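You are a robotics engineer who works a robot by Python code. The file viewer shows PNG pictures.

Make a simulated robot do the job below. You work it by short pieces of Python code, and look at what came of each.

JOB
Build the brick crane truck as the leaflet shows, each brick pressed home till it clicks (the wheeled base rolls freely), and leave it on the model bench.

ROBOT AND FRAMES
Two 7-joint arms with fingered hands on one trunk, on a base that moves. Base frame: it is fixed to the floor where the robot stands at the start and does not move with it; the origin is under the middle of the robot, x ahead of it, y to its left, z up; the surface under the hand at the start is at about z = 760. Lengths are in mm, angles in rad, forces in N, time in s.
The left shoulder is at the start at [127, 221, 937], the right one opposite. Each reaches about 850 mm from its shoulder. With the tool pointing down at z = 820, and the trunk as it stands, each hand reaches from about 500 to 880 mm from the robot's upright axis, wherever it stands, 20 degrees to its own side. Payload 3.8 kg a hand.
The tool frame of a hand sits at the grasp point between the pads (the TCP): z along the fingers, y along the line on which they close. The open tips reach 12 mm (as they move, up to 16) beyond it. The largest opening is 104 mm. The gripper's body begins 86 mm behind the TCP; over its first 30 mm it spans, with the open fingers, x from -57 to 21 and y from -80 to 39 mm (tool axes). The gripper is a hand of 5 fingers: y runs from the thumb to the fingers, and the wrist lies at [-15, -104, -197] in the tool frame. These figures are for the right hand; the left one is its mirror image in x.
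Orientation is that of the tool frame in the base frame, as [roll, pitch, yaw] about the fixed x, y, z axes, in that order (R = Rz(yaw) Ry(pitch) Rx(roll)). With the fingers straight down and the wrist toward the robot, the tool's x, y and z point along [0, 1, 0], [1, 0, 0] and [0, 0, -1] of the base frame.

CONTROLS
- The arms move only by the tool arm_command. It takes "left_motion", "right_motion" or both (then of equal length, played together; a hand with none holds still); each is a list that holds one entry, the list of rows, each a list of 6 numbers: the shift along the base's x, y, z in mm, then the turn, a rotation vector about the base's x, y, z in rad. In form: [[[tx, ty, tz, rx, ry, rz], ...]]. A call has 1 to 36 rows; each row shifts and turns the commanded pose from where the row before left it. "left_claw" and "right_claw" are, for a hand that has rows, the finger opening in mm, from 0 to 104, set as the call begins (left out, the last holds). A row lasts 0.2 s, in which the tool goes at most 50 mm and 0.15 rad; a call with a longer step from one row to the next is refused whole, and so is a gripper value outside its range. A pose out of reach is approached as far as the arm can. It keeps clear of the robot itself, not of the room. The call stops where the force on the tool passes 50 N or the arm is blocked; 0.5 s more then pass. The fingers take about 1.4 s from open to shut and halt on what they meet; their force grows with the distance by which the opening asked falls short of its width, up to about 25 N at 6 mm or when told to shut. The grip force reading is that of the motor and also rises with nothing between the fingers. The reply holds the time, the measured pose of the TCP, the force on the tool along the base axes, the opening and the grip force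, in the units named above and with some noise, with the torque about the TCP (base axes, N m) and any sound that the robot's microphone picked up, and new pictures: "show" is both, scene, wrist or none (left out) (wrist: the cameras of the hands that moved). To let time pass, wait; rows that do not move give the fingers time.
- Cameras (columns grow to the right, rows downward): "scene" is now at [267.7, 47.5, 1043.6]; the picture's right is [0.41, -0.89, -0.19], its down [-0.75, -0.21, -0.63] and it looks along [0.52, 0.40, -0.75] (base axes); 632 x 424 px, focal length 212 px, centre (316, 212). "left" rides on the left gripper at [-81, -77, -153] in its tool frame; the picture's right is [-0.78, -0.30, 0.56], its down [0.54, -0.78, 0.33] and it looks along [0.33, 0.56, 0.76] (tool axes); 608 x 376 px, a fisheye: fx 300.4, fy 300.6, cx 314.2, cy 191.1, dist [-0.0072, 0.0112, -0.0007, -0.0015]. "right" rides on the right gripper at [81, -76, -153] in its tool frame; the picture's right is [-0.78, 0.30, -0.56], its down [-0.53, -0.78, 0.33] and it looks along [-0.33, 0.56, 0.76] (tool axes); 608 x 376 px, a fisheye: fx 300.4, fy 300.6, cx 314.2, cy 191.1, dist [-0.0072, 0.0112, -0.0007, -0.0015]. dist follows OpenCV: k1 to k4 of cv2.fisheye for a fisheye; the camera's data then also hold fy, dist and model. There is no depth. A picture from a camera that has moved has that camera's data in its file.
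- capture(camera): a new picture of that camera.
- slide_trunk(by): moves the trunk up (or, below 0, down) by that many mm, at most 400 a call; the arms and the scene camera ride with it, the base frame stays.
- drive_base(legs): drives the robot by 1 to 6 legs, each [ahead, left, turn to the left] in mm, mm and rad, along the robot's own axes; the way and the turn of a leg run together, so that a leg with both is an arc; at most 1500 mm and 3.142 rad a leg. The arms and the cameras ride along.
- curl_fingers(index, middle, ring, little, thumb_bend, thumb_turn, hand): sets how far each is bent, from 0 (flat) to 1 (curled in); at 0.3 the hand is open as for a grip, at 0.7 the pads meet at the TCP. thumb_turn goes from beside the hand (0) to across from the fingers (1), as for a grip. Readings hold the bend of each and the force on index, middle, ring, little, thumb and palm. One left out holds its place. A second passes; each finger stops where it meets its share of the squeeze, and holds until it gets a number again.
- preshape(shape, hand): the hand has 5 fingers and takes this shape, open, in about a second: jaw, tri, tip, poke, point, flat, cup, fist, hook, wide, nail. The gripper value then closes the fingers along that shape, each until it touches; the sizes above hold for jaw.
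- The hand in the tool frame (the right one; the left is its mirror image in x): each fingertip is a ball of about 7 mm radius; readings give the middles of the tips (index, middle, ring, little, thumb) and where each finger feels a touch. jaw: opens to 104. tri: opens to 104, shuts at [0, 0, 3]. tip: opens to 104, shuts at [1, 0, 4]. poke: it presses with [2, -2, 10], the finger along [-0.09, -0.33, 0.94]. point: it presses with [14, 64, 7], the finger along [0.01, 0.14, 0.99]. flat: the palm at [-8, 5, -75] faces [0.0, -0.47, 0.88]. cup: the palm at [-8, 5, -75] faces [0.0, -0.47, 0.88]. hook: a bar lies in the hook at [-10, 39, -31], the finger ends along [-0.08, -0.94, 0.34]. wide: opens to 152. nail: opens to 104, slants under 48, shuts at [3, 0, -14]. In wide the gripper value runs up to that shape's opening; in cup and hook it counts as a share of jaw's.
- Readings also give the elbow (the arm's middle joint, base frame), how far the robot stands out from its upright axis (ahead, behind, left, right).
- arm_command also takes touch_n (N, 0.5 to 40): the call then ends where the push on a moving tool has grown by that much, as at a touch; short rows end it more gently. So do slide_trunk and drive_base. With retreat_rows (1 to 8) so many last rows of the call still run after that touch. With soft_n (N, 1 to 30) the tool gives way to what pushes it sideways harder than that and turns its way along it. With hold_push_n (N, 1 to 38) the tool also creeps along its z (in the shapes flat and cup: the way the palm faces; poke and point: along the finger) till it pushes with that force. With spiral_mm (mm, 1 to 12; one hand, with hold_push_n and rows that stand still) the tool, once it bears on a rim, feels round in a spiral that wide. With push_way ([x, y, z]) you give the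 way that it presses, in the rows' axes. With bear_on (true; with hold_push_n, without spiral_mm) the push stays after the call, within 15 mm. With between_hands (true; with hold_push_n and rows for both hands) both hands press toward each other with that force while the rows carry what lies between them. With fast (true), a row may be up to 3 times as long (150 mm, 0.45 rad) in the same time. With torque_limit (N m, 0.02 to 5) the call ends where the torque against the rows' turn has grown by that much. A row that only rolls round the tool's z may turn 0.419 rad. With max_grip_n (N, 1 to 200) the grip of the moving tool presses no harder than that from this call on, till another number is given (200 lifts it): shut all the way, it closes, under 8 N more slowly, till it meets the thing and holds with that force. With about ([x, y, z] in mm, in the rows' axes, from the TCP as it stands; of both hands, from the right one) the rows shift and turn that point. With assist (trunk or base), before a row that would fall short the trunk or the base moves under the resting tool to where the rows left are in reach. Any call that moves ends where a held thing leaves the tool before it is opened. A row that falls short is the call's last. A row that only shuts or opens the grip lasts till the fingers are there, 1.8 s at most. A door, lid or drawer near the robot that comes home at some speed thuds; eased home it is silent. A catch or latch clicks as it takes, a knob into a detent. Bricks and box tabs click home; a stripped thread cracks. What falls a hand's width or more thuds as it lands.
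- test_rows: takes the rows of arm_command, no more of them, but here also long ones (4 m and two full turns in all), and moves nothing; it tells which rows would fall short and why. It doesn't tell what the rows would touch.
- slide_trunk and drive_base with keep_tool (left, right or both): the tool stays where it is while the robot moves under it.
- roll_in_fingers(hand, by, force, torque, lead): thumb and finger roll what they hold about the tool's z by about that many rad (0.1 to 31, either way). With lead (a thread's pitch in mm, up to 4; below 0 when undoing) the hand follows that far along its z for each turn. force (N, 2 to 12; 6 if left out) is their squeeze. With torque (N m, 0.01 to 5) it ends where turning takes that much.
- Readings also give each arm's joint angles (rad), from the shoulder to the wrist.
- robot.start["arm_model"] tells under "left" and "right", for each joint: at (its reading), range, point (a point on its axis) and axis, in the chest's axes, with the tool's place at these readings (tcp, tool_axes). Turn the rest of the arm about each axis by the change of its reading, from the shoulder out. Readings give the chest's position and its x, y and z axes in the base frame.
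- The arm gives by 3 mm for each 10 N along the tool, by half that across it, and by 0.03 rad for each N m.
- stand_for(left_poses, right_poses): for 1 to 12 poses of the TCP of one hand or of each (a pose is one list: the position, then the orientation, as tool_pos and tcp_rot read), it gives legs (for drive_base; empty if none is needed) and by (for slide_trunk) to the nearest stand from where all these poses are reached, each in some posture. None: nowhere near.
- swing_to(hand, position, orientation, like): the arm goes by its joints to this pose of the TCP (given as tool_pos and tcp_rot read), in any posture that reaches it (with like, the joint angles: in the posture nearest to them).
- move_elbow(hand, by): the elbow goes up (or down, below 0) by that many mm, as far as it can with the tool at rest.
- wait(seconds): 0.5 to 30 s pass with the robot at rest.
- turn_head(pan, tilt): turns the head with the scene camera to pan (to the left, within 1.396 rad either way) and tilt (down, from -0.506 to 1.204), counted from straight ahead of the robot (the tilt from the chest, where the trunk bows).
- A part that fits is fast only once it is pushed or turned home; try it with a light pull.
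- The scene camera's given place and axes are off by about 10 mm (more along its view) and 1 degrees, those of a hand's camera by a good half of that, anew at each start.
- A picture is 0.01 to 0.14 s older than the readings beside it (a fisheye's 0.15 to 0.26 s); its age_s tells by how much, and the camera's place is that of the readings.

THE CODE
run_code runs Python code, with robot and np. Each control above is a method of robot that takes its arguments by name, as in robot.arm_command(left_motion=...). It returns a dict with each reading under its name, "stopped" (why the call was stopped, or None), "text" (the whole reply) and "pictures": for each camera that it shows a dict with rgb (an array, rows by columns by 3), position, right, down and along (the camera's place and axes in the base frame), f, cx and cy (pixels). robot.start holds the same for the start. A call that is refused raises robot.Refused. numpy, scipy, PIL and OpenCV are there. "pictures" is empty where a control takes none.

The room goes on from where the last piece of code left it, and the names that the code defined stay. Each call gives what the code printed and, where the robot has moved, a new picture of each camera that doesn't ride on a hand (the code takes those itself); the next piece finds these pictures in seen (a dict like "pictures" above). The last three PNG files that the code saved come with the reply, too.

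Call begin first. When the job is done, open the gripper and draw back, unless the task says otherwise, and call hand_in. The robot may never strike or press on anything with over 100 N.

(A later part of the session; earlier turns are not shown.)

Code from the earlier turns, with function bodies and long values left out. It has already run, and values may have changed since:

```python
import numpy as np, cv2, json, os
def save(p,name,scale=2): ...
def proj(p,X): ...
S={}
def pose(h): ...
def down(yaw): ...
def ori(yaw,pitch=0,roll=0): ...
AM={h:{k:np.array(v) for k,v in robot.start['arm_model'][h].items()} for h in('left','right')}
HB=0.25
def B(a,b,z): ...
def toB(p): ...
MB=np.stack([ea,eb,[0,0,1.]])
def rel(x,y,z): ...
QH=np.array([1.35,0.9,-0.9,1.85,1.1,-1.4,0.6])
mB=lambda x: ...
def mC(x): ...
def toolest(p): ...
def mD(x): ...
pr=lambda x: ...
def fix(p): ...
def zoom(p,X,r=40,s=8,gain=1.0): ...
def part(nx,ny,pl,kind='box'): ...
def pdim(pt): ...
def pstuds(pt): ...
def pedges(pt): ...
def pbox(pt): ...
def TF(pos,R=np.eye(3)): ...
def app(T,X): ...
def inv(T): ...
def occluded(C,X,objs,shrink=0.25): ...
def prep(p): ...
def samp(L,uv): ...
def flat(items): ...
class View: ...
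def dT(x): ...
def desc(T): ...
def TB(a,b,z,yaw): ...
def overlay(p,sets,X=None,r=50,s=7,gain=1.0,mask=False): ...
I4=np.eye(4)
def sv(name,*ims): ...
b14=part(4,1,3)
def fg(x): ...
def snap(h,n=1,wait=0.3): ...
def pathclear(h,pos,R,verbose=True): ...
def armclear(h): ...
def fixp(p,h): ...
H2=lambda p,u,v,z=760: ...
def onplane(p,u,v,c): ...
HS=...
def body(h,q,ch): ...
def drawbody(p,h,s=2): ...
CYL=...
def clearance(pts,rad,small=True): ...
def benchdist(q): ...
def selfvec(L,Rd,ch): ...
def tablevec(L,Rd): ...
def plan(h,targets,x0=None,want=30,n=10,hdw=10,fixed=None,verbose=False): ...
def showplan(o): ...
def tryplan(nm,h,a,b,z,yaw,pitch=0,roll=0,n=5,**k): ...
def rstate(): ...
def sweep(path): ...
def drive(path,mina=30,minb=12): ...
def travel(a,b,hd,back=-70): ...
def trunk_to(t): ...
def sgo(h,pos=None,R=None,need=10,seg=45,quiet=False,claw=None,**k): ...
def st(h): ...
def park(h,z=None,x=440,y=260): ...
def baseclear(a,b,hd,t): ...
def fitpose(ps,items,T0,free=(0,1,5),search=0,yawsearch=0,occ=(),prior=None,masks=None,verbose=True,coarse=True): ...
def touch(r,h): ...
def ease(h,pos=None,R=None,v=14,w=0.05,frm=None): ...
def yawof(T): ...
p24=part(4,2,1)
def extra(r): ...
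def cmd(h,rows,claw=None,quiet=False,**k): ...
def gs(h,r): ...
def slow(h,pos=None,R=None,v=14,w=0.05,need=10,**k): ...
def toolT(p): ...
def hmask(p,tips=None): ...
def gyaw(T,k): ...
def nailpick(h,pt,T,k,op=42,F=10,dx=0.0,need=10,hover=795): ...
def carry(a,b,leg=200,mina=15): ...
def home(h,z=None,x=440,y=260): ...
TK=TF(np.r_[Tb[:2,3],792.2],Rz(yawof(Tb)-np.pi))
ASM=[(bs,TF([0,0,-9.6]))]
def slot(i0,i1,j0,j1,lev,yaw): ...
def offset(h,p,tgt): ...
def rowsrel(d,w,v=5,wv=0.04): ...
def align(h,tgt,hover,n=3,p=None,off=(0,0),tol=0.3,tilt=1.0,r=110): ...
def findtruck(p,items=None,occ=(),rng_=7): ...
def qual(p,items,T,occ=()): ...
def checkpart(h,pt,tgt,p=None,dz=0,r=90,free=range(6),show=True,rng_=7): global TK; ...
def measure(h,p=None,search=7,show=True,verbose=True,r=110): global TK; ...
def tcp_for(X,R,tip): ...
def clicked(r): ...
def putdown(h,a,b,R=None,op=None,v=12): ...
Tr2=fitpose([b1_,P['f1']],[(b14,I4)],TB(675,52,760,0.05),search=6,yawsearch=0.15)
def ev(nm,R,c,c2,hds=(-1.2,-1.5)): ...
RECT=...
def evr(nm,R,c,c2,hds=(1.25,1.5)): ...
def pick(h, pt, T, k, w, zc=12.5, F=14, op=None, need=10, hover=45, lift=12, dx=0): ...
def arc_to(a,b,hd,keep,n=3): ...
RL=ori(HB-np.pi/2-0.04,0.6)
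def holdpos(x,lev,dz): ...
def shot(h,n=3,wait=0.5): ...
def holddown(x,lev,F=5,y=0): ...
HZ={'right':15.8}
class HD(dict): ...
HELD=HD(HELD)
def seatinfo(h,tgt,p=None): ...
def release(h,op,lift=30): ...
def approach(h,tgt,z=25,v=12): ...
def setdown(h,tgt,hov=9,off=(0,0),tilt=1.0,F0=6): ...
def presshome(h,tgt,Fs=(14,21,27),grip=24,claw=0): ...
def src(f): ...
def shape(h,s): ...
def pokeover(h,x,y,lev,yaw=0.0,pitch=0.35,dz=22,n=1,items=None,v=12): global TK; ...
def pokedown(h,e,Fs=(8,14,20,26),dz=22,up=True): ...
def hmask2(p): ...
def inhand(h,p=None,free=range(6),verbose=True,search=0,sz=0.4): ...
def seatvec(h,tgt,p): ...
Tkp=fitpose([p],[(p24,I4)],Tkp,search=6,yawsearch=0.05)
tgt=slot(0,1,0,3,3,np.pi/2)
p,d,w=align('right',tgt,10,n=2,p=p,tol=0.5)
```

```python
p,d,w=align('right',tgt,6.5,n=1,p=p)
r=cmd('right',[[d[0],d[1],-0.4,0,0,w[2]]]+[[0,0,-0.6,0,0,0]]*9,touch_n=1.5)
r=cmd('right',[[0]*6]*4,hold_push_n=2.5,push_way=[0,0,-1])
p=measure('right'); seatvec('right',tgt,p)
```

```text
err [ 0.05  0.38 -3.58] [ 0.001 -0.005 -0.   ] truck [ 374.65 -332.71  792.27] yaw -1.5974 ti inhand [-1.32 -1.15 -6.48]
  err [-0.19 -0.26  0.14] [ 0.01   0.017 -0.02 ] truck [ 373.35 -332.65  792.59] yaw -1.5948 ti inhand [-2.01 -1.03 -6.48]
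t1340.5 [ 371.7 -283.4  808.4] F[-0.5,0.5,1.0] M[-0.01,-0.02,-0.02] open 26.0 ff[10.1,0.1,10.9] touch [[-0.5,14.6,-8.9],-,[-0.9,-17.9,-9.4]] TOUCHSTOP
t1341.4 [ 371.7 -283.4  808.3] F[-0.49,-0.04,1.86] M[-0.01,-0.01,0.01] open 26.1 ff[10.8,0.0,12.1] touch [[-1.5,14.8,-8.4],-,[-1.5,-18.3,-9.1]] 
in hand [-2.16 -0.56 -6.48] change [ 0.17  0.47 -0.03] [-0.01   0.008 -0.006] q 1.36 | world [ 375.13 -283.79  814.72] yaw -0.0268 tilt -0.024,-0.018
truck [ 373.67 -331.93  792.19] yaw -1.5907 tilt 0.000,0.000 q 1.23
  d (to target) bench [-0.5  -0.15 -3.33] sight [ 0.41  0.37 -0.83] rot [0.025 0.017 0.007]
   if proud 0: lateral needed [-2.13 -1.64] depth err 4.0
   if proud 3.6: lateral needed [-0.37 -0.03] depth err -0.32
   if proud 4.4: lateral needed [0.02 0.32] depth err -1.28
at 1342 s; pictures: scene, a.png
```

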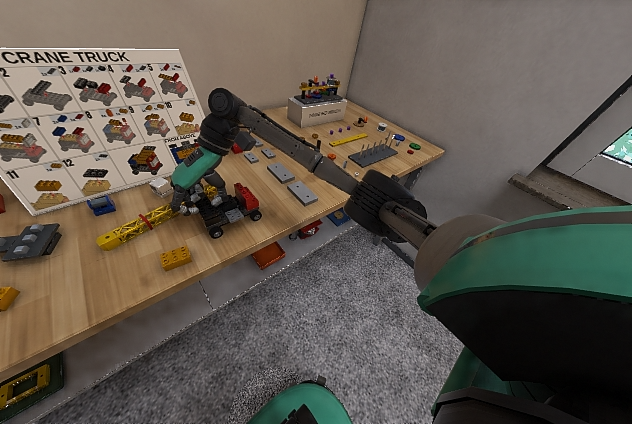

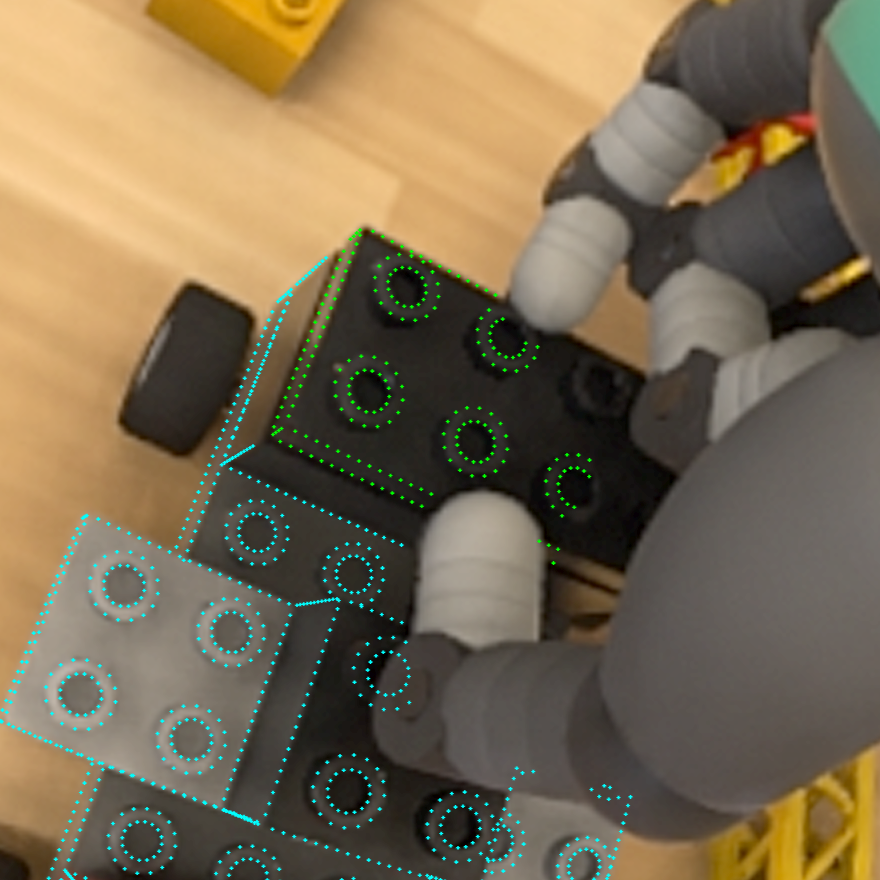

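```python
cmd('right',[[0,0,0.3,0,0,0]]+[[0]*6]*5,claw=35); HELD.pop('right')
cmd('right',[[0,0,1.5,0,0,0]]*2+rowsrel(np.array([0,0,47.]),np.zeros(3),v=6),quiet=True)
shape('right','poke')
slow('right',None,ori(HB+0.6,0.2),w=0.07)
e=pokeover('right',-48,0,4.5,yaw=0.3,items=ASM+[(p24,tgt@TF([0,0,3.6]))],n=1)
p,T=checkpart('right',p24,tgt,dz=3.6)
```

```text
t1343.9 [ 371.8 -283.3  808.2] F[-0.3,0.16,0.45] M[-0.04,0.0,0.01] open 34.6 ff[0.1,0.0,1.1] touch [[-3.6,-37.8,-12.1]] 
  tip err [ 0.  -2.3  1.8] [ 372.62 -333.72  792.13] yaw -1.5915  1.1
height only 3.49 q 1.33 | free [-0.37 -0.22  3.63] [-0.033  0.012  0.001] q 1.4 | truck [ 372.69 -333.84  791.93] yaw -1.5946  q 1.12
at 1356 s; pictures: scene, a.png
```

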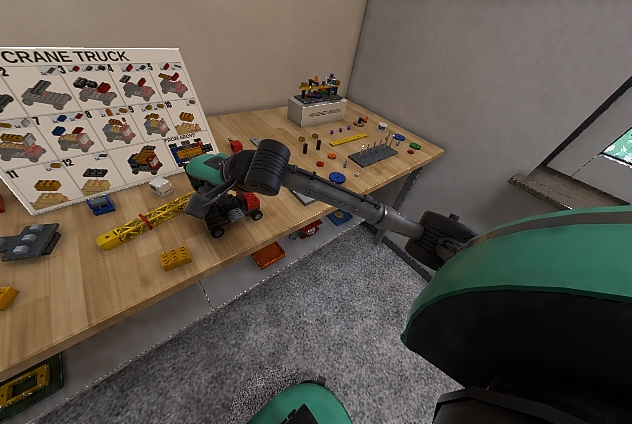

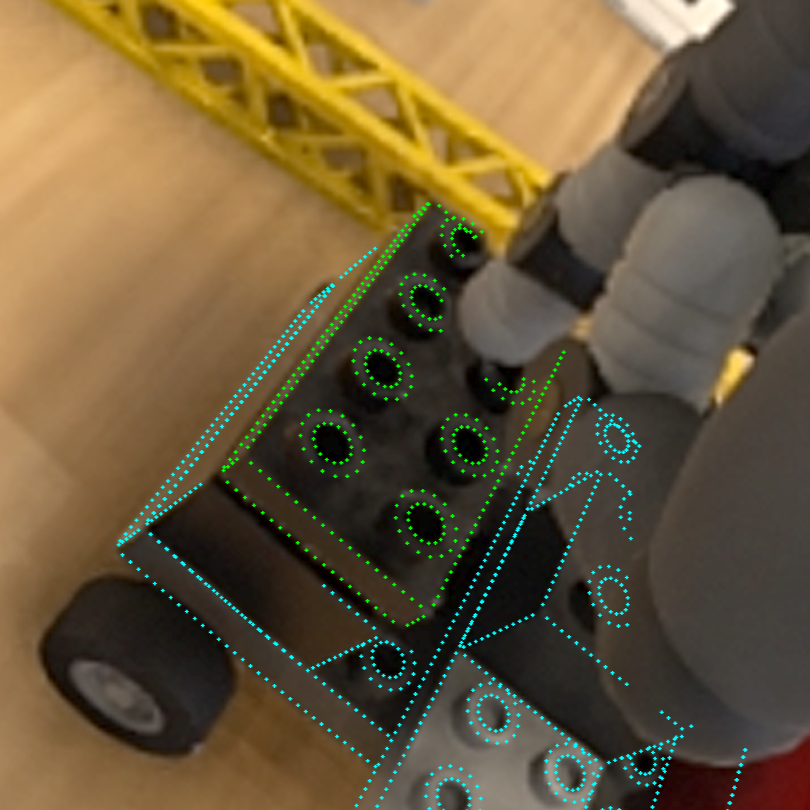

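```python
print(pokedown('right',e+B(0,-0.7,0),Fs=(8,15,21,27)))
slow('right',pose('right')[0]+B(5,-20,0),v=10)
p,T=checkpart('right',p24,tgt)
```

```text
t1358.5 [ 374.3 -289.9  833.1] F[-0.1,0.4,0.8] M[0.01,-0.02,-0.01] open 0.1 ff[0.8,0.0,0.0] touch [[-3.7,3.2,10.4],-,-] TOUCHSTOP
t1360.0 [ 372.4 -290.8  832.9] F[-0.3,-0.17,6.69] M[-0.03,-0.04,-0.01] open 0.1 ff[7.3,0.0,0.1] touch [[-1.8,4.2,10.4],-,-] 
    tip in truck [-46.    0.5  38.8]
t1361.7 [ 372.2 -289.5  831.6] F[0.64,0.04,12.47] M[0.02,-0.12,0.02] open 0.1 ff[14.0,0.0,0.0] touch [[-2.9,4.8,8.6],-,-] 
    tip in truck [-47.2  -0.2  37.2]
t1363.4 [ 373.1 -290.2  830.4] F[-0.63,-0.04,19.46] M[0.02,-0.15,0.02] open 0.1 ff[19.2,0.0,0.0] touch [[-2.6,3.8,9.1],-,-] 
    tip in truck [-45.5   0.4  35.5]
t1364.9 [ 373.4 -288.7  830.6] F[-0.41,-0.16,24.78] M[0.01,-0.18,0.05] open 0.1 ff[27.0,0.1,0.0] touch [[-3.1,3.3,9.4],-,-] 
    tip in truck [-47.    0.7  35.7]
False
height only 2.36 q 1.11 | free [ 1.45 -0.08  0.36] [ 0.095 -0.013  0.006] q 1.62 | truck [ 374.13 -334.55  792.19] yaw -1.5940  q 1.26
at 1370 s; pictures: scene, a.png
```

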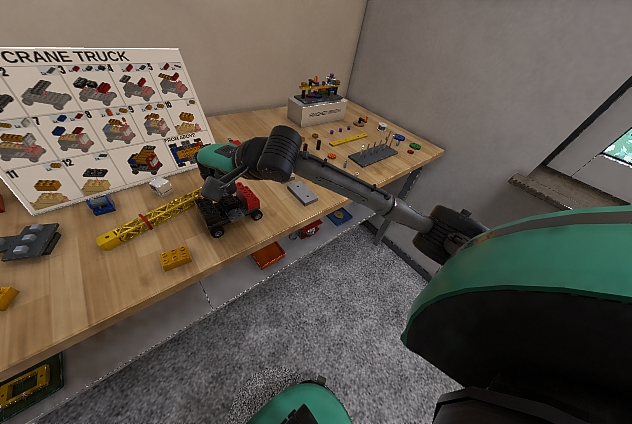

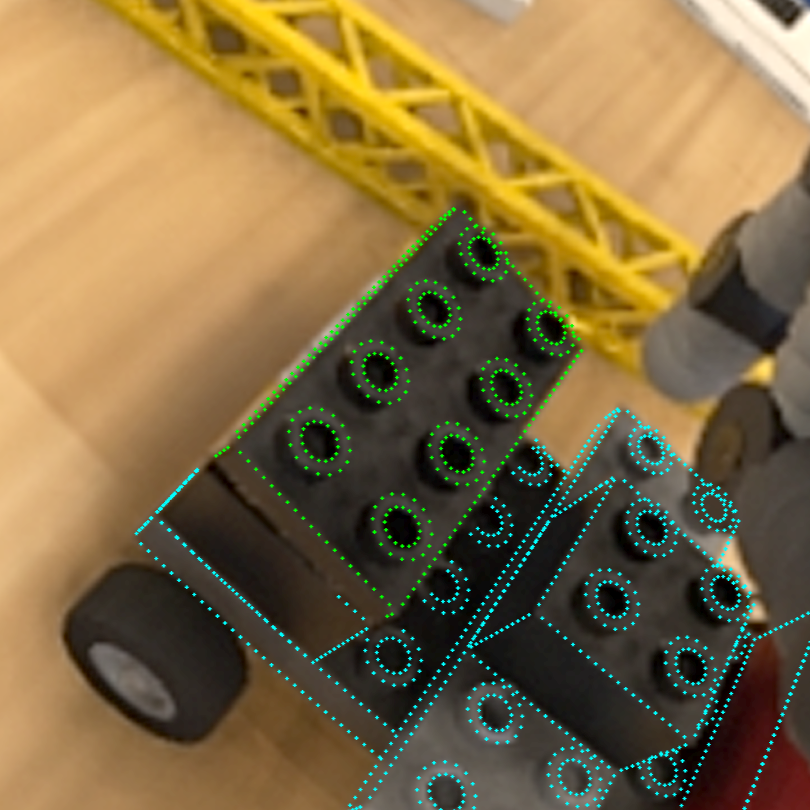

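```python
Tplate=inv(TK)@T
def contact(h,r=None):
    R=pose(h)[1]; tip=np.array(S[h+'_fingertips'][0]); t=touch(r,h) if r is not None else None
    return t
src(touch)
slow('right',pose('right')[0]+[0,0,25],ori(HB+0.8,0.35),v=10,w=0.06)
arc_to(-190,-290,0.0,'right',n=1)
IT=ASM+[(p24,Tplate)]
e=pokeover('right',40,0,6,yaw=0.8,items=IT,n=1); st('right')
tipL=np.array(S['left_fingertips'][0]); print(tipL)
pos=app(TK,[-52,0,26+70])-RL@tipL+B(0,40,0); print(pathclear('left',pos,RL))
print(robot.test_rows(left_motion=[ease('left',pos,RL,30,0.1)])['text'].split('\n')[0])
```

```text
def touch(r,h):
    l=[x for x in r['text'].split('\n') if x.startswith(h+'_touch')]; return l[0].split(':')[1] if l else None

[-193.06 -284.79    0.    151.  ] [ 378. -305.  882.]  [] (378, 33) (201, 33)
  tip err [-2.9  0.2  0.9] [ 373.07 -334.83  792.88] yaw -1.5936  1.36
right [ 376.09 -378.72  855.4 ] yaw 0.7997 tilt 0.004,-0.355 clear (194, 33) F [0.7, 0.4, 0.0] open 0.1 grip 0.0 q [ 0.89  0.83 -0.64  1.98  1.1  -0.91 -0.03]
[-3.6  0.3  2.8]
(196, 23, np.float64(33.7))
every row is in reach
at 1380 s; pictures: scene
```

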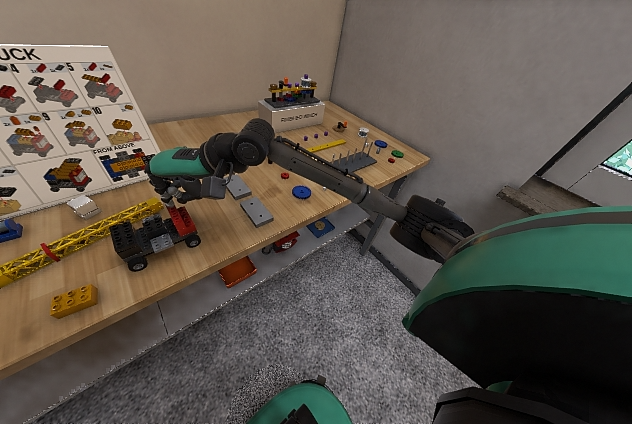

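```python
def stopat(h,e,dz=22,gap=0.8):
    cmd(h,rowsrel(e+[0,0,-(dz-14)],np.zeros(3),v=4),quiet=True)
    r=cmd(h,[[0,0,-0.8,0,0,0]]*12,touch_n=1.0)
    cmd(h,[[0,0,gap,0,0,0]]+[[0]*6]*2)
stopat('right',e)
slow('left',B(330,-130,1000),ori(HB-1.0,0.4),v=25,w=0.08); st('left')
slow('left',pos,RL,v=20,w=0.07); st('left')
```

```text
t1382.9 [ 372.7 -379.7  843.9] F[0.4,-0.2,1.9] M[0.03,0.0,0.01] open 0.1 ff[1.9,0.0,0.0] touch [[-0.1,2.9,10.8],-,-] TOUCHSTOP
t1383.8 [ 371.2 -378.4  843. ] F[0.24,0.25,0.33] M[0.02,-0.02,-0.02] open 0.1 ff[0.2,0.0,0.0] touchNone 
left [ 330.24 -131.08 1000.2 ] yaw -0.9975 tilt -0.003,-0.399 clear (251, 33) F [0.4, 0.0, -0.5] open 0.2 grip 0.1 q [-0.29  1.96  0.64  2.01  2.5  -0.56 -0.71]
Traceback (most recent call last):
  File "code149", line 7, in <module>
    slow('left',pos,RL,v=20,w=0.07); st('left')
    ~~~~^^^^^^^^^^^^^^^^^^^^^^^^^^^
  File "code62", line 24, in slow
    if not tt.startswith('every'): raise RuntimeError(tt)
                                   ^^^^^^^^^^^^^^^^^^^^^^
RuntimeError: left hand would fall short: row 10, 11, 12 (row 10: joint 1, 5 at its end (1 is at the shoulder); short by 16.0 mm and 0.07 rad; another posture of the arm reaches the last pose; with assist the robot looks for a place from which the rows are in reach)
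at 1387 s; pictures: scene
```

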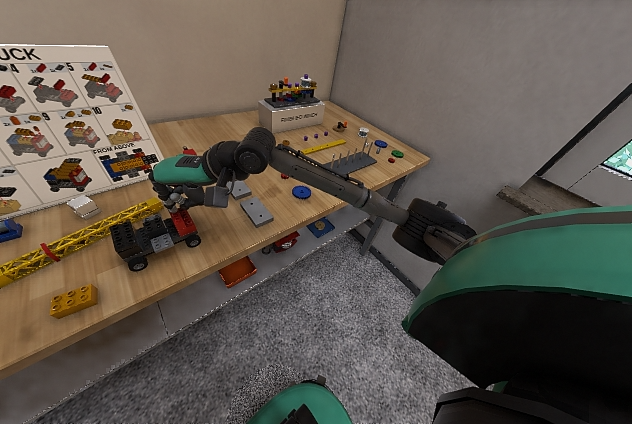

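```python
print(QH)
slow('left',B(230,-20,1090),ori(HB-0.5,0.1),v=25,w=0.08)
home('left',z=1080,x=430,y=280)
print(pathclear('left',pos,RL))
print(robot.test_rows(left_motion=[ease('left',pos,RL,30,0.1)])['text'].split('\n')[0])
```

```text
[ 1.35  0.9  -0.9   1.85  1.1  -1.4   0.6 ]
left [ 236.43   -4.95 1079.8 ] yaw -0.4018 tilt -0.000,0.001 clear (319, 33) F [0.5, -0.6, 0.5] open 0.2 grip 0.0 q [ 1.45  1.38 -0.48  2.12  1.7  -1.63  0.34]
(174, 23, np.float64(0.0))
every row is in reach
at 1392 s; pictures: scene
```

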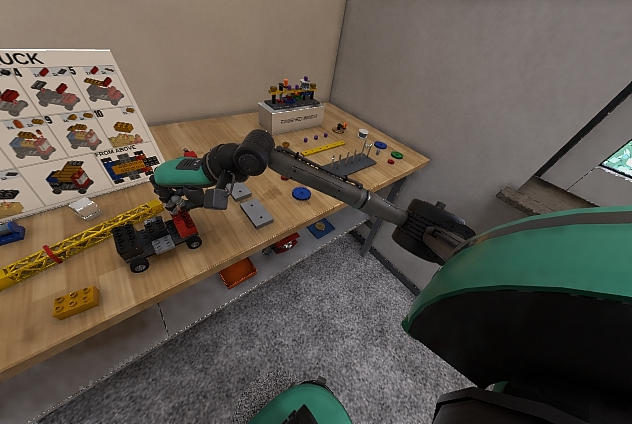

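```python
slow('left',pos,RL,v=22,w=0.07); st('left')
e=pokeover('left',-54,0,4.5,yaw=-np.pi/2-0.04,pitch=0.45,items=IT,n=1); st('left'); st('right')
p=shot('left'); sv('a.png',overlay(p,[(IT,TK)],X=app(TK,[-30,0,25]),r=110,s=4,gain=1.4))
```

```text
left [ 377.46 -242.42  891.  ] yaw -1.6047 tilt -0.007,-0.596 clear (175, 23) F [0.4, 0.1, -0.1] open 0.2 grip 0.0 q [ 1.16  0.57 -0.71  1.36  2.04 -1.28 -1.16]
  tip err [ 0.4 -0.7 -0.1] [ 374.35 -335.22  791.74] yaw -1.5889  1.12
left [ 378.76 -278.57  845.3 ] yaw -1.6117 tilt 0.007,-0.457 clear (179, 22) F [0.6, -0.8, -0.1] open 0.2 grip 0.0 q [ 1.18  0.49 -0.82  1.34  1.88 -1.23 -1.12]
right [ 371.61 -377.68  844.2 ] yaw 0.8018 tilt 0.001,-0.347 clear (189, 33) F [-0.7, -0.7, 0.0] open 0.1 grip 0.0 q [ 0.87  0.83 -0.65  1.98  1.09 -0.89 -0.02]
at 1400 s; pictures: scene, a.png
```

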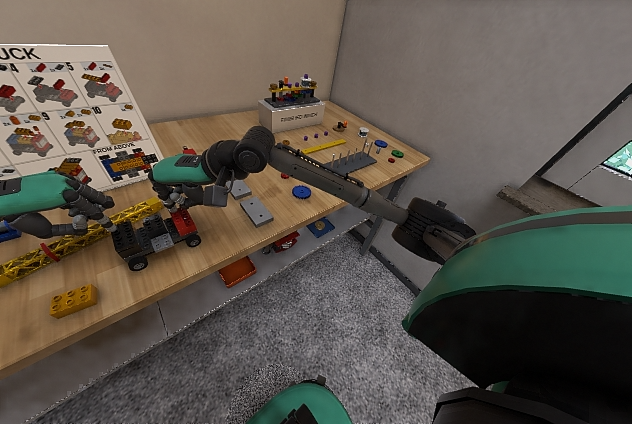

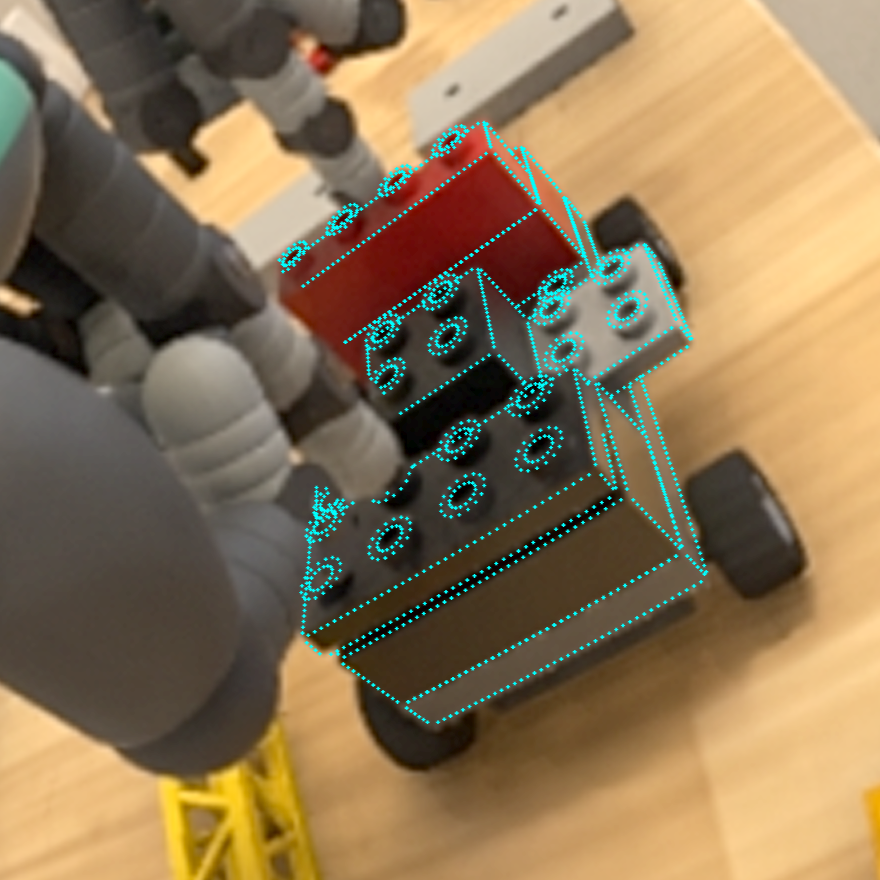

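```python
import re
def cpoint(h,r):
    t=touch(r,h)
    m=re.findall(r'\[(-?[\d.]+), (-?[\d.]+), (-?[\d.]+)\]',t or '')
    if not m: return None
    return app(inv(TK),pose(h)[0]+pose(h)[1]@np.array(m[0],float))
def pokedown(h,e,Fs=(8,14,20,26),dz=22,up=True,go=True):
    if go:
        cmd(h,rowsrel(e+[0,0,-(dz-14)],np.zeros(3),v=4),quiet=True)
        cmd(h,[[0,0,-1,0,0,0]]*12,touch_n=1.5,quiet=True)
    ok=False; o='left' if h=='right' else 'right'
    for F in Fs:
        r=cmd(h,[[0]*6]*6,hold_push_n=F,push_way=[0,0,-1],quiet=True); tp=pose(h)[0]+pose(h)[1]@np.array(S[h+'_fingertips'][0]); c=cpoint(h,r)
        print('    F',r.get(h+'_mean force'),'tip',app(inv(TK),tp).round(1),'contact',None if c is None else c.round(1),'other F',r.get(o+'_mean force'))
        if clicked(r): ok=True; break
    if up:
        cmd(h,[[0]*6]*4,hold_push_n=2,push_way=[0,0,-1],quiet=True)
        cmd(h,[[0,0,1.5,0,0,0]]*2+rowsrel(np.array([0,0,27.]),np.zeros(3),v=6),quiet=True)
    return ok
print(pokedown('left',e,Fs=(5,11,17,23)))
p,T=checkpart('left',p24,tgt)
```

```text
F [-1.25, -0.4, 3.71] tip [-52.4   1.9  37.4] contact [-52.7   3.3  33.1] other F [0.11, -0.03, 0.1]
    F [-3.35, -1.06, 8.77] tip [-49.5   0.4  36. ] contact [-50.    1.6  31.8] other F [0.04, -0.03, 0.12]
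    F [-1.27, -0.11, 14.15] tip [-55.7   0.3  31.8] contact [-54.6   0.3  30. ] other F [0.08, 0.21, 0.45]
    F [-3.3, -0.41, 20.55] tip [-50.7  -0.   31.3] contact [-49.2   0.9  28.6] other F [0.56, -0.19, 2.01]
False
height only 0.04 q 1.27 | free [ 0.37 -0.71 -0.18] [-0.045 -0.002  0.004] q 1.32 | truck [ 372.39 -339.13  792.04] yaw -1.6368  q 1.22
at 1414 s; pictures: scene, a.png
```

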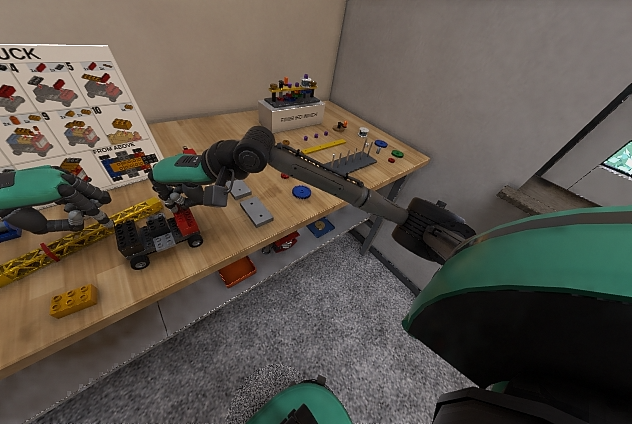

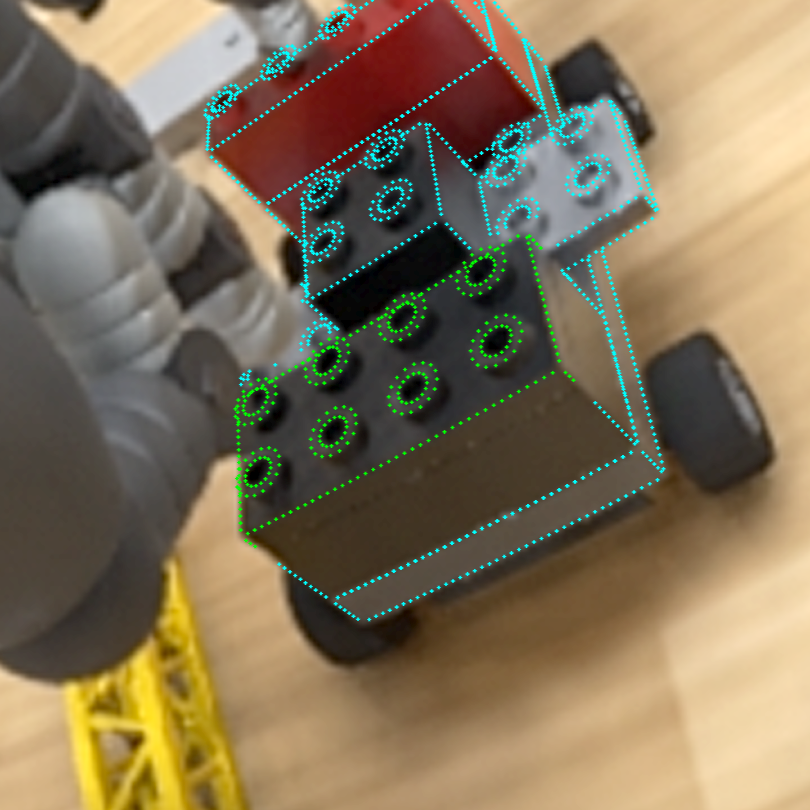

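```python
slow('left',pose('left')[0]+B(0,120,60),v=18)
slow('right',pose('right')[0]+[0,0,15],v=6)
IT=ASM+[(p24,tgt@TF([0,0,0.4]))]
e=pokeover('right',-47.5,0,4,yaw=0.1,items=IT,n=1)
cmd('right',rowsrel(e+[0,0,-6],np.zeros(3),v=4),quiet=True)
p=shot('right'); TK=findtruck(p,IT); tip=np.array(S['right_fingertips'][0]); print(app(inv(TK),p['tool'][0]+p['tool'][1]@tip))
sv('a.png',overlay(p,[(IT,TK)],X=app(TK,[-48,0,25]),r=70,s=6,gain=1.6))
```

```text
tip err [-1.4  0.7 -0. ] [ 372.17 -339.82  792.57] yaw -1.6359  1.2
[-47.22    0.396  42.136]
at 1424 s; pictures: scene, a.png
```

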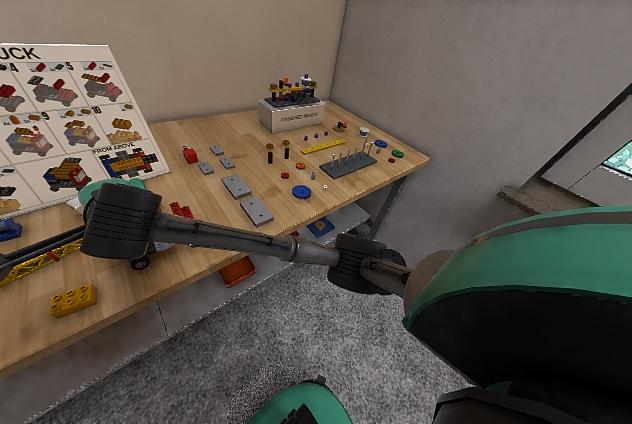

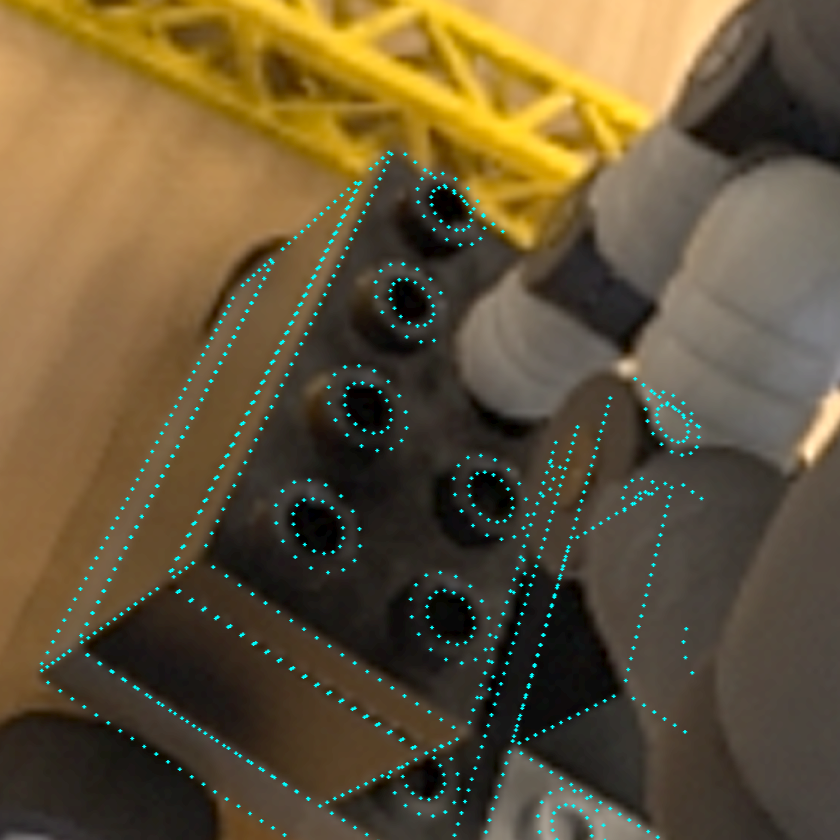

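```python
im=overlay(p,[(IT,TK)],X=app(TK,[-48,0,25]),r=70,s=6,gain=1.6); c=proj(p,app(TK,[-48,0,25])); X=p['tool'][0]+p['tool'][1]@tip
uv=(proj(p,X)-c+70)*6; cv2.circle(im,(int(uv[0]),int(uv[1])),int(6*300*7/np.linalg.norm(X-p['position'])),(255,0,255),1); sv('b.png',im)
print(pokedown('right',B(0,0.4,0),dz=16,Fs=(6,13,20,26)))
slow('right',pose('right')[0]+B(5,-20,0),v=10)
p,T=checkpart('right',p24,tgt)
```

```text
F [-0.52, -0.15, 4.9] tip [-47.6   2.5  33.5] contact [-44.5   8.4  29.2] other F [-0.2, 0.05, 0.07]
    F [1.62, 0.12, 11.65] tip [-48.3   3.4  35.7] contact [-45.2   7.9  29.5] other F [-0.13, -0.18, 0.23]
    F [3.43, 0.51, 16.79] tip [-48.7  -5.2  32.1] contact [-49.2  -4.9  27.3] other F [-0.3, 0.14, 0.05]
['heard: click']
    F [2.43, 0.62, 24.15] tip [-49.6  -6.4  31. ] contact [-48.6  -3.9  24.9] other F [-0.11, -0.11, 0.23]
True
height only 0.16 q 1.5 | free [ 0.28 -0.04 -0.17] [-0.004 -0.001  0.008] q 1.52 | truck [ 371.94 -339.37  792.2 ] yaw -1.6372  q 1.18
at 1439 s; pictures: scene, b.png, a.png
```

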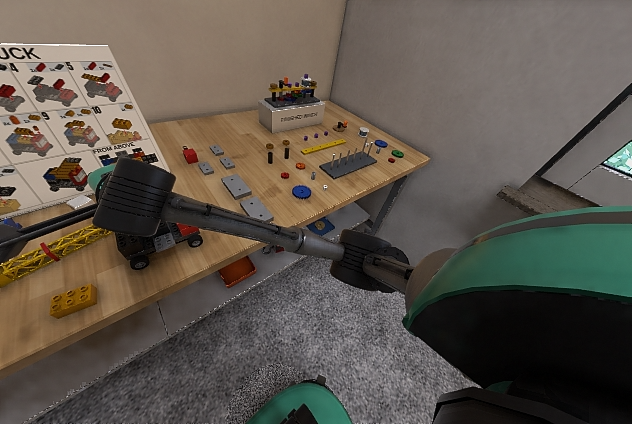

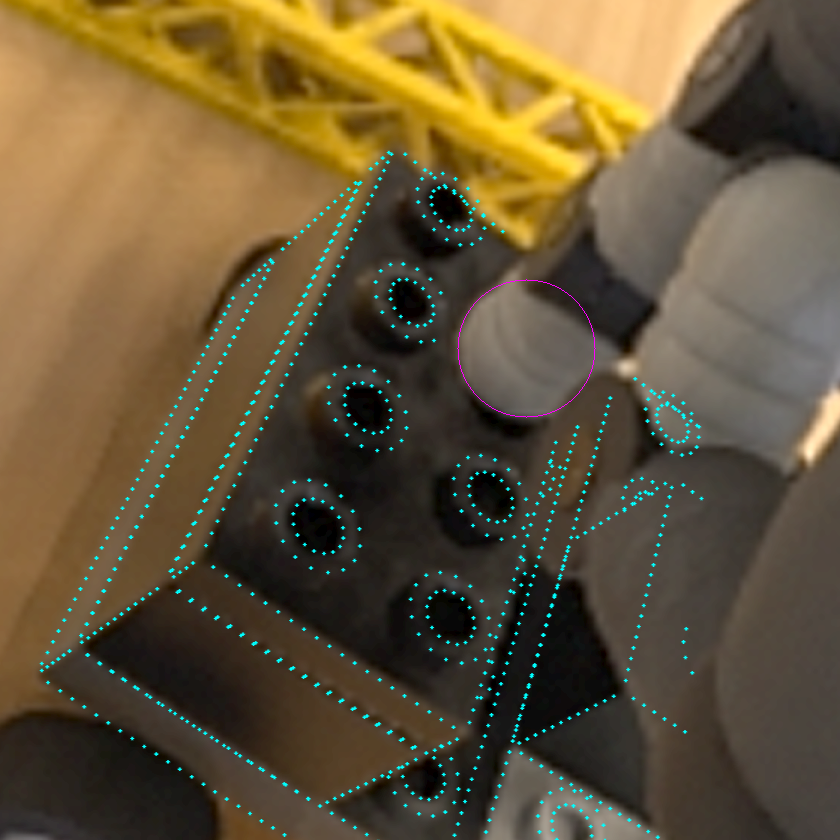

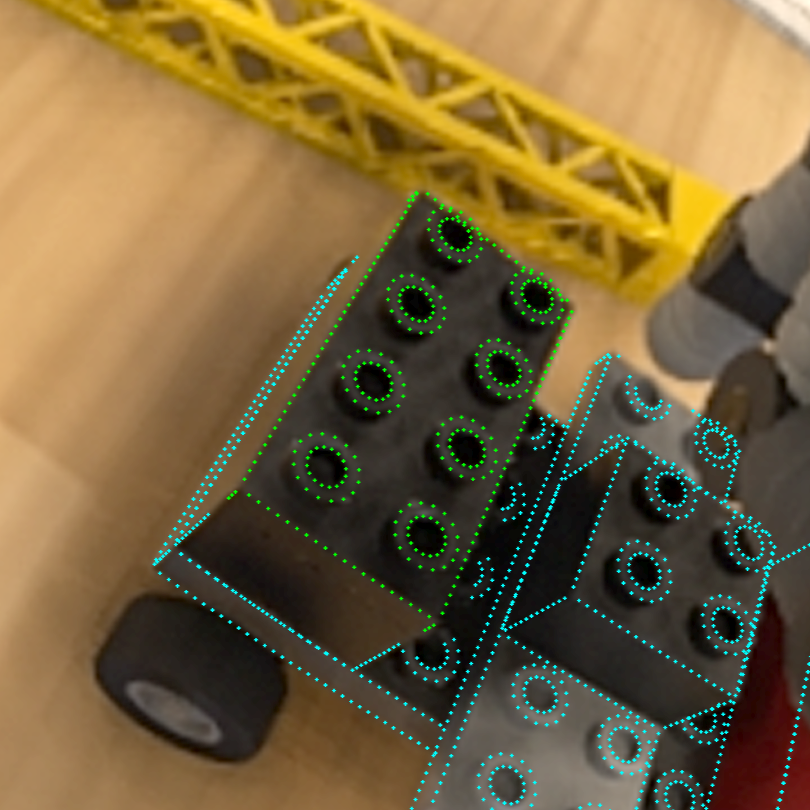

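```python
ASM.append((p24,tgt))
slow('right',B(330,-420,930),ori(HB+0.3,0.1),v=16)
print(desc(Tr2)); print([(list(c),r) for c,r in HS])
for h in ('left','right'):
  for k in (0,1,-1):
    R=down(gyaw(Tr2,k)); sg=1 if h=='right' else -1
    L=np.array([np.r_[Tr2[:2,3],777]+R@(np.array(c,float)*[sg,1,1]) for c,r in HS]); c=clearance(L,np.array([r for _,r in HS])); print(h,k,round(c.min()),c.argmin())
o=plan('left',[(np.r_[Tr2[:2,3],777],down(gyaw(Tr2,0)))],fixed={2:0.0},n=6); [showplan(x) for x in o[:4]]
```

```text
[667.18  52.7  760.  ] yaw 0.0903 tilt 0.000,0.000
[([-15, -104, -197], 36), ([-15, -72, -150], 42), ([-16, -48, -125], 38), ([-30, -12, -100], 30), ([-2, -12, -100], 28), ([-38, 20, -78], 22), ([0, 28, -80], 22), ([81, -78, -160], 34), ([45, -78, -160], 14), ([8, 38, -40], 14), ([-10, 38, -40], 14), ([-33, 20, -45], 22), ([0, -35, -65], 22), ([0, -35, -25], 12)]
left 0 11 7
left 1 -28 2
left -1 3 6
right 0 -18 3
right 1 -43 1
right -1 1 5
  cost 81 err 1.1 clear [(12, 29)] base 140 stand [-60.99 -52.88  -0.    83.41] q [ 1.74  0.48 -1.3   1.34  0.85 -1.3   0.94]
  cost 81 err 1.1 clear [(12, 29)] base 87 stand [ 32.83 109.77  -0.   233.39] q [ 1.42 -0.   -1.72  0.92  0.78 -1.03  1.33]
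  cost 81 err 1.1 clear [(12, 29)] base 73 stand [ 20.84 -39.89   0.   143.88] q [ 1.91  0.54 -1.91  1.57  0.98 -1.04  1.37]
  cost 81 err 1.1 clear [(12, 29)] base 79 stand [  -2.5  -152.4     0.     83.48] q [ 1.57  0.84 -1.12  1.7   0.86 -1.34  0.88]
at 1442 s; pictures: scene
```

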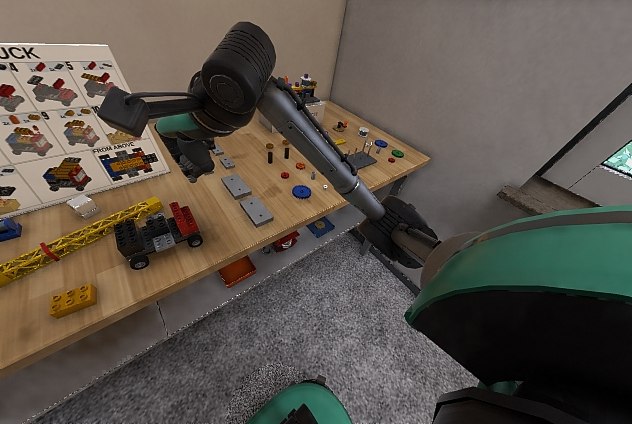

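```python
slow('right',rel(400,-330,1000),down(HB+0.3),v=22,w=0.08); st('right')
slow('left',rel(560,100,920),down(HB+0.09),v=20,w=0.08); shape('left','tip'); cmd('left',[[0]*6]*3,claw=80,quiet=True); st('left')
print(S['left_fingertips'])
drive([(-190,-45,0),(-40,-45,0)]); trunk_to(110); st('left'); st('right')
p=shot('left'); Tr2=fitpose([p],[(b14,I4)],Tr2,search=6,yawsearch=0.05); save(p,'a.png')
```

```text
right [ 205.88 -614.85 1001.  ] yaw 0.3002 tilt 0.007,0.002 clear (256, 33) F [-0.3, -0.4, 0.6] open 0.1 grip 0.1 q [ 0.39  1.11  0.57  2.31  1.46 -1.79  0.27]
left [ 366.56 -185.25  920.2 ] yaw 0.0902 tilt 0.000,-0.003 clear (216, 32) F [-0.1, 0.1, 0.4] open 80.1 grip 0.0 q [ 1.44  0.65 -0.99  1.96  0.78 -1.74  1.09]
[[-0.3, 45.8, 4.1], [9.4, -3.7, -47.5], [24.7, -7.3, -55.1], [36.2, -9.1, -62.2], [0.0, -48.6, 3.1]]
stand [-38.1  -42.08   0.   151.  ] sweep 136 58
left [521.78  58.84 880.9 ] yaw 0.0902 tilt -0.007,-0.003 clear (52, 27) F [-0.7, 0.7, 0.1] open 80.2 grip 0.2 q [ 1.24  0.45 -0.66  2.02  0.52 -1.96  0.89]
right [ 361.36 -370.93  961.3 ] yaw 0.2952 tilt 0.007,-0.004 clear (220, 32) F [0.2, 0.2, -0.7] open 0.1 grip 0.0 q [ 0.46  1.09  0.64  2.35  1.5  -1.85  0.29]
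fit [666.99  53.64 760.  ] yaw 0.0909 tilt 0.000,0.000 q [1.37] n [314]
at 1458 s; pictures: scene, a.png
```

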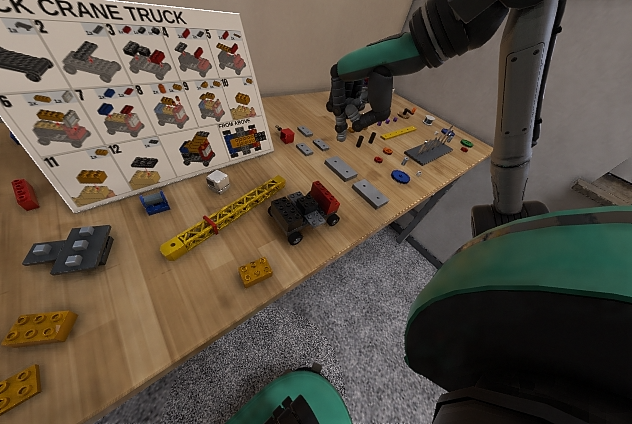

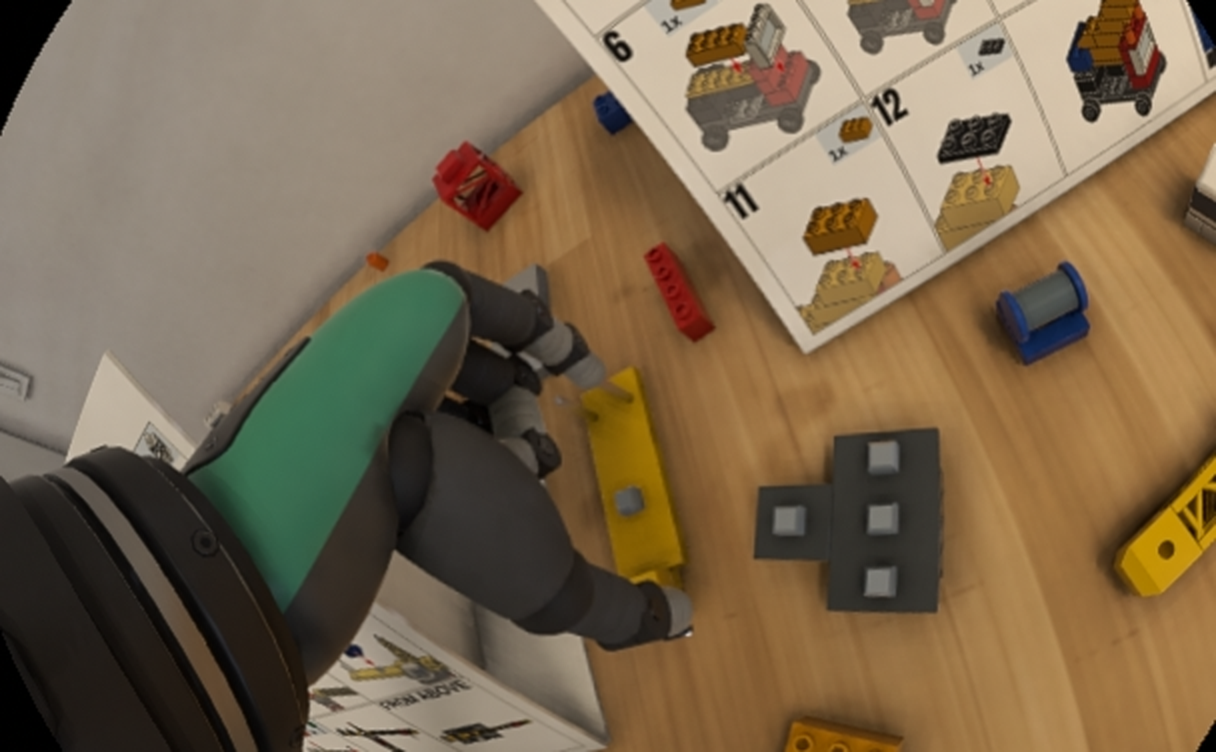

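```python
def clearance(pts,rad,small=True):
    q=pts@MB.T; d=972+0.03*q[:,1]-q[:,0]
    d=np.minimum(d,np.where(q[:,1]>1150,845-q[:,0],1e3))
    for i,(o,u,v) in enumerate(RECT):
        s=np.clip((q-o)@u/(u@u),0,1); t=np.clip((q-o)@v/(v@v),0,1); c=o+s[:,None]*u+t[:,None]*v
        di=np.linalg.norm(q-c,axis=1)-3
        if i>=2:
            o2,u2,v2=RECT[0 if i<4 else 1]; n=np.cross(u2,v2); n=n/np.linalg.norm(n)*np.sign(n[0])
            di=np.where((c-o2)@n<-2,1e3,di)
        d=np.minimum(d,di)
    if small:
        C=np.array(list(CYL.values()),float); r=np.linalg.norm(q[:,None,:2]-C[None,:,:2],axis=2)-C[:,2]; z=q[:,None,2]-C[:,3]
        d=np.minimum(d,(np.hypot(np.maximum(r,0),np.maximum(z,0))+np.minimum(np.maximum(r,z),0)).min(1))
    return d-rad
print(toB(np.array(S['right_elbow'])),toB(np.array(S['left_elbow'])))
print(pathclear('left',np.r_[Tr2[:2,3],810],down(gyaw(Tr2,0))),pathclear('left',np.r_[Tr2[:2,3],777],down(gyaw(Tr2,0))))
slow('left',B(600,50,830),v=14); st('left')
HZ.pop('left',None)
Th=pick('left',b14,Tr2,0,64,zc=13.5,F=12,op=78,dx=0); st('left')
```

```text
[  97.654 -529.831  897.4  ] [290.479 287.987 872.1  ]
(19, 26, np.float64(0.0)) (17, 26, np.float64(0.0))
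left [601.41  49.76 829.  ] yaw 0.0902 tilt -0.004,0.002 clear (24, 31) F [0.1, 0.3, 0.6] open 80.2 grip 0.1 q [ 1.25  0.38 -0.73  1.7   0.44 -1.71  0.8 ]
fit [666.8   54.01 760.  ] yaw 0.0879 tilt 0.000,0.000 q [1.39] n [314]
t1468.7 [667.8  51.4 777.1] F[0.1,0.0,-0.13] M[-0.02,0.04,0.02] open 58.7 ff[11.2,0.0,11.2] touch [[-0.4,32.5,3.7],-,[0.2,-32.2,3.3]] 
in hand [ 2.37 -0.78 17.09] change [-0.    0.01 -0.01] [-0.001  0.001  0.003] q 1.23 | world [663.92  55.05 772.25] yaw 0.0895 tilt 0.001,0.001
left [664.36  52.98 789.2 ] yaw 0.0922 tilt -0.006,0.002 clear (17, 26) F [0.3, -0.2, -0.4] open 58.7 grip 11.8 q [ 1.3   0.29 -0.75  1.38  0.4  -1.5   0.71]
at 1472 s; pictures: scene, a.png
```

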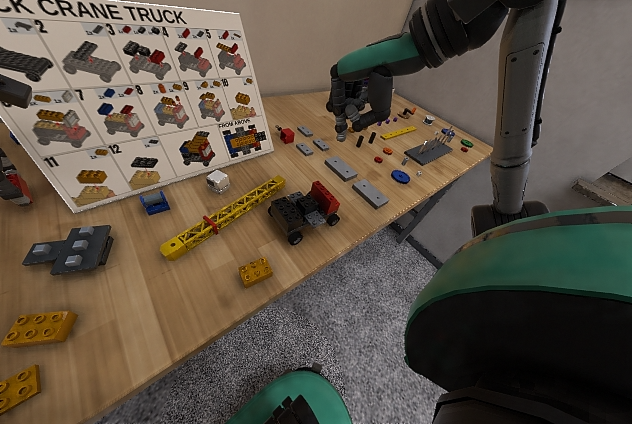

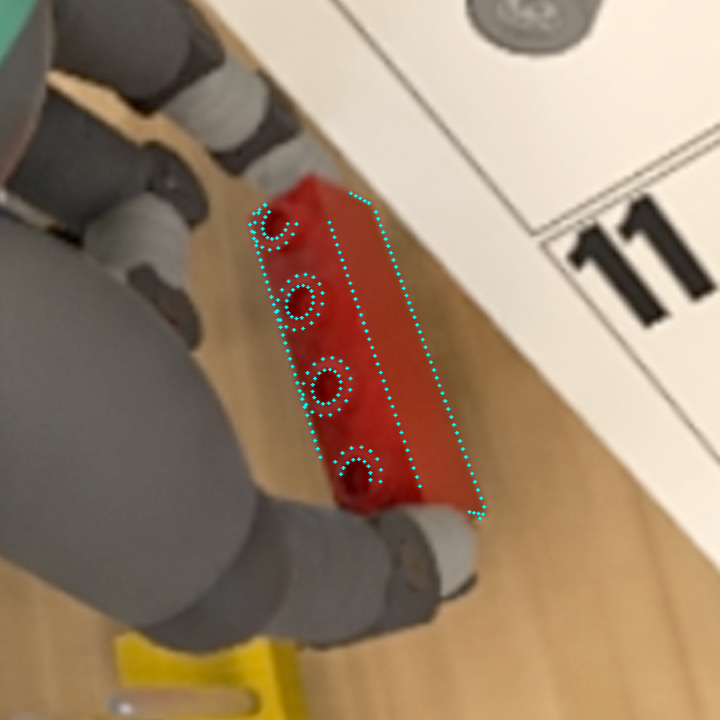

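```python
slow('left',B(655,52,830),v=8)
slow('left',B(520,50,865),v=12); p,T=inhand('left')
carry(-190,-45); trunk_to(140); st('left'); p,T=inhand('left')
print(sweep([(-190,-440,0)]))
```

```text
in hand [ 2.15 -0.71 17.09] change [ 0.07 -0.23 -0.01] [-0.003 -0.     0.004] q 1.43 | world [520.23  51.48 846.95] yaw 0.0935 tilt -0.003,0.000
stand [-191.32  -48.78   -0.01  110.  ]
left [370.65  44.58 892.6 ] yaw 0.0862 tilt -0.009,0.003 clear (132, 33) F [0.1, -0.2, -0.5] open 58.1 grip 12.1 q [ 1.04  0.27 -0.55  1.98  0.28 -1.97  0.72]
in hand [ 2.08 -0.43 17.1 ] change [ 0.28 -0.07 -0.  ] [-0.007 -0.003  0.001] q 1.48 | world [367.87  46.62 876.75] yaw 0.0893 tilt -0.012,-0.003
(271, 127)
at 1483 s; pictures: scene
```

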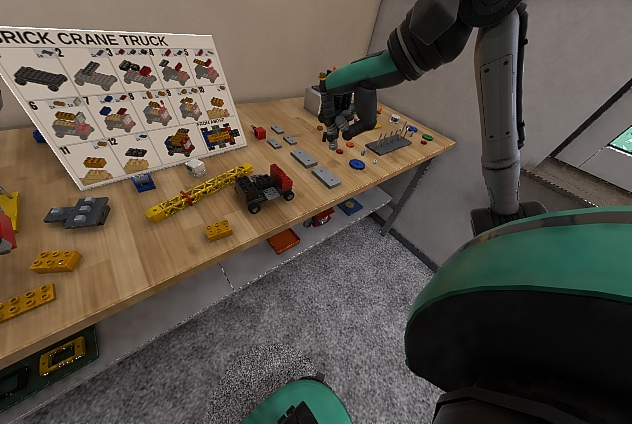

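```python
print(AM['left']['range'].round(2).tolist())
carry(-200,-440,leg=400)
tgt=slot(6,6,0,3,6,np.pi/2)
approach('left',tgt,z=20); st('left')
p=measure('left',search=14)
```

```text
[[-1.15, 2.97], [-0.4, 2.57], [-2.57, 2.57], [0.03, 2.51], [-2.86, 2.86], [-2.01, 2.01], [-3.0, 3.0]]
stand [-196.06 -438.42   -0.01  140.  ]
left [ 369.89 -381.99  893.7 ] yaw -0.0628 tilt -0.007,0.003 clear (219, 31) F [0.0, 0.2, 0.2] open 57.8 grip 11.5 q [ 1.08  0.22 -0.58  1.91  0.33 -1.89  0.63]
in hand [ 1.96 -0.64 17.08] change [-0.21 -0.12  0.01] [-0.014  0.008  0.001] q 1.27 | world [ 369.44 -379.82  876.2 ] yaw -0.0598 tilt -0.025,0.005
truck [ 371.68 -339.97  792.3 ] yaw -1.6363 tilt 0.000,0.000 q 1.29
at 1489 s; pictures: scene, a.png
```

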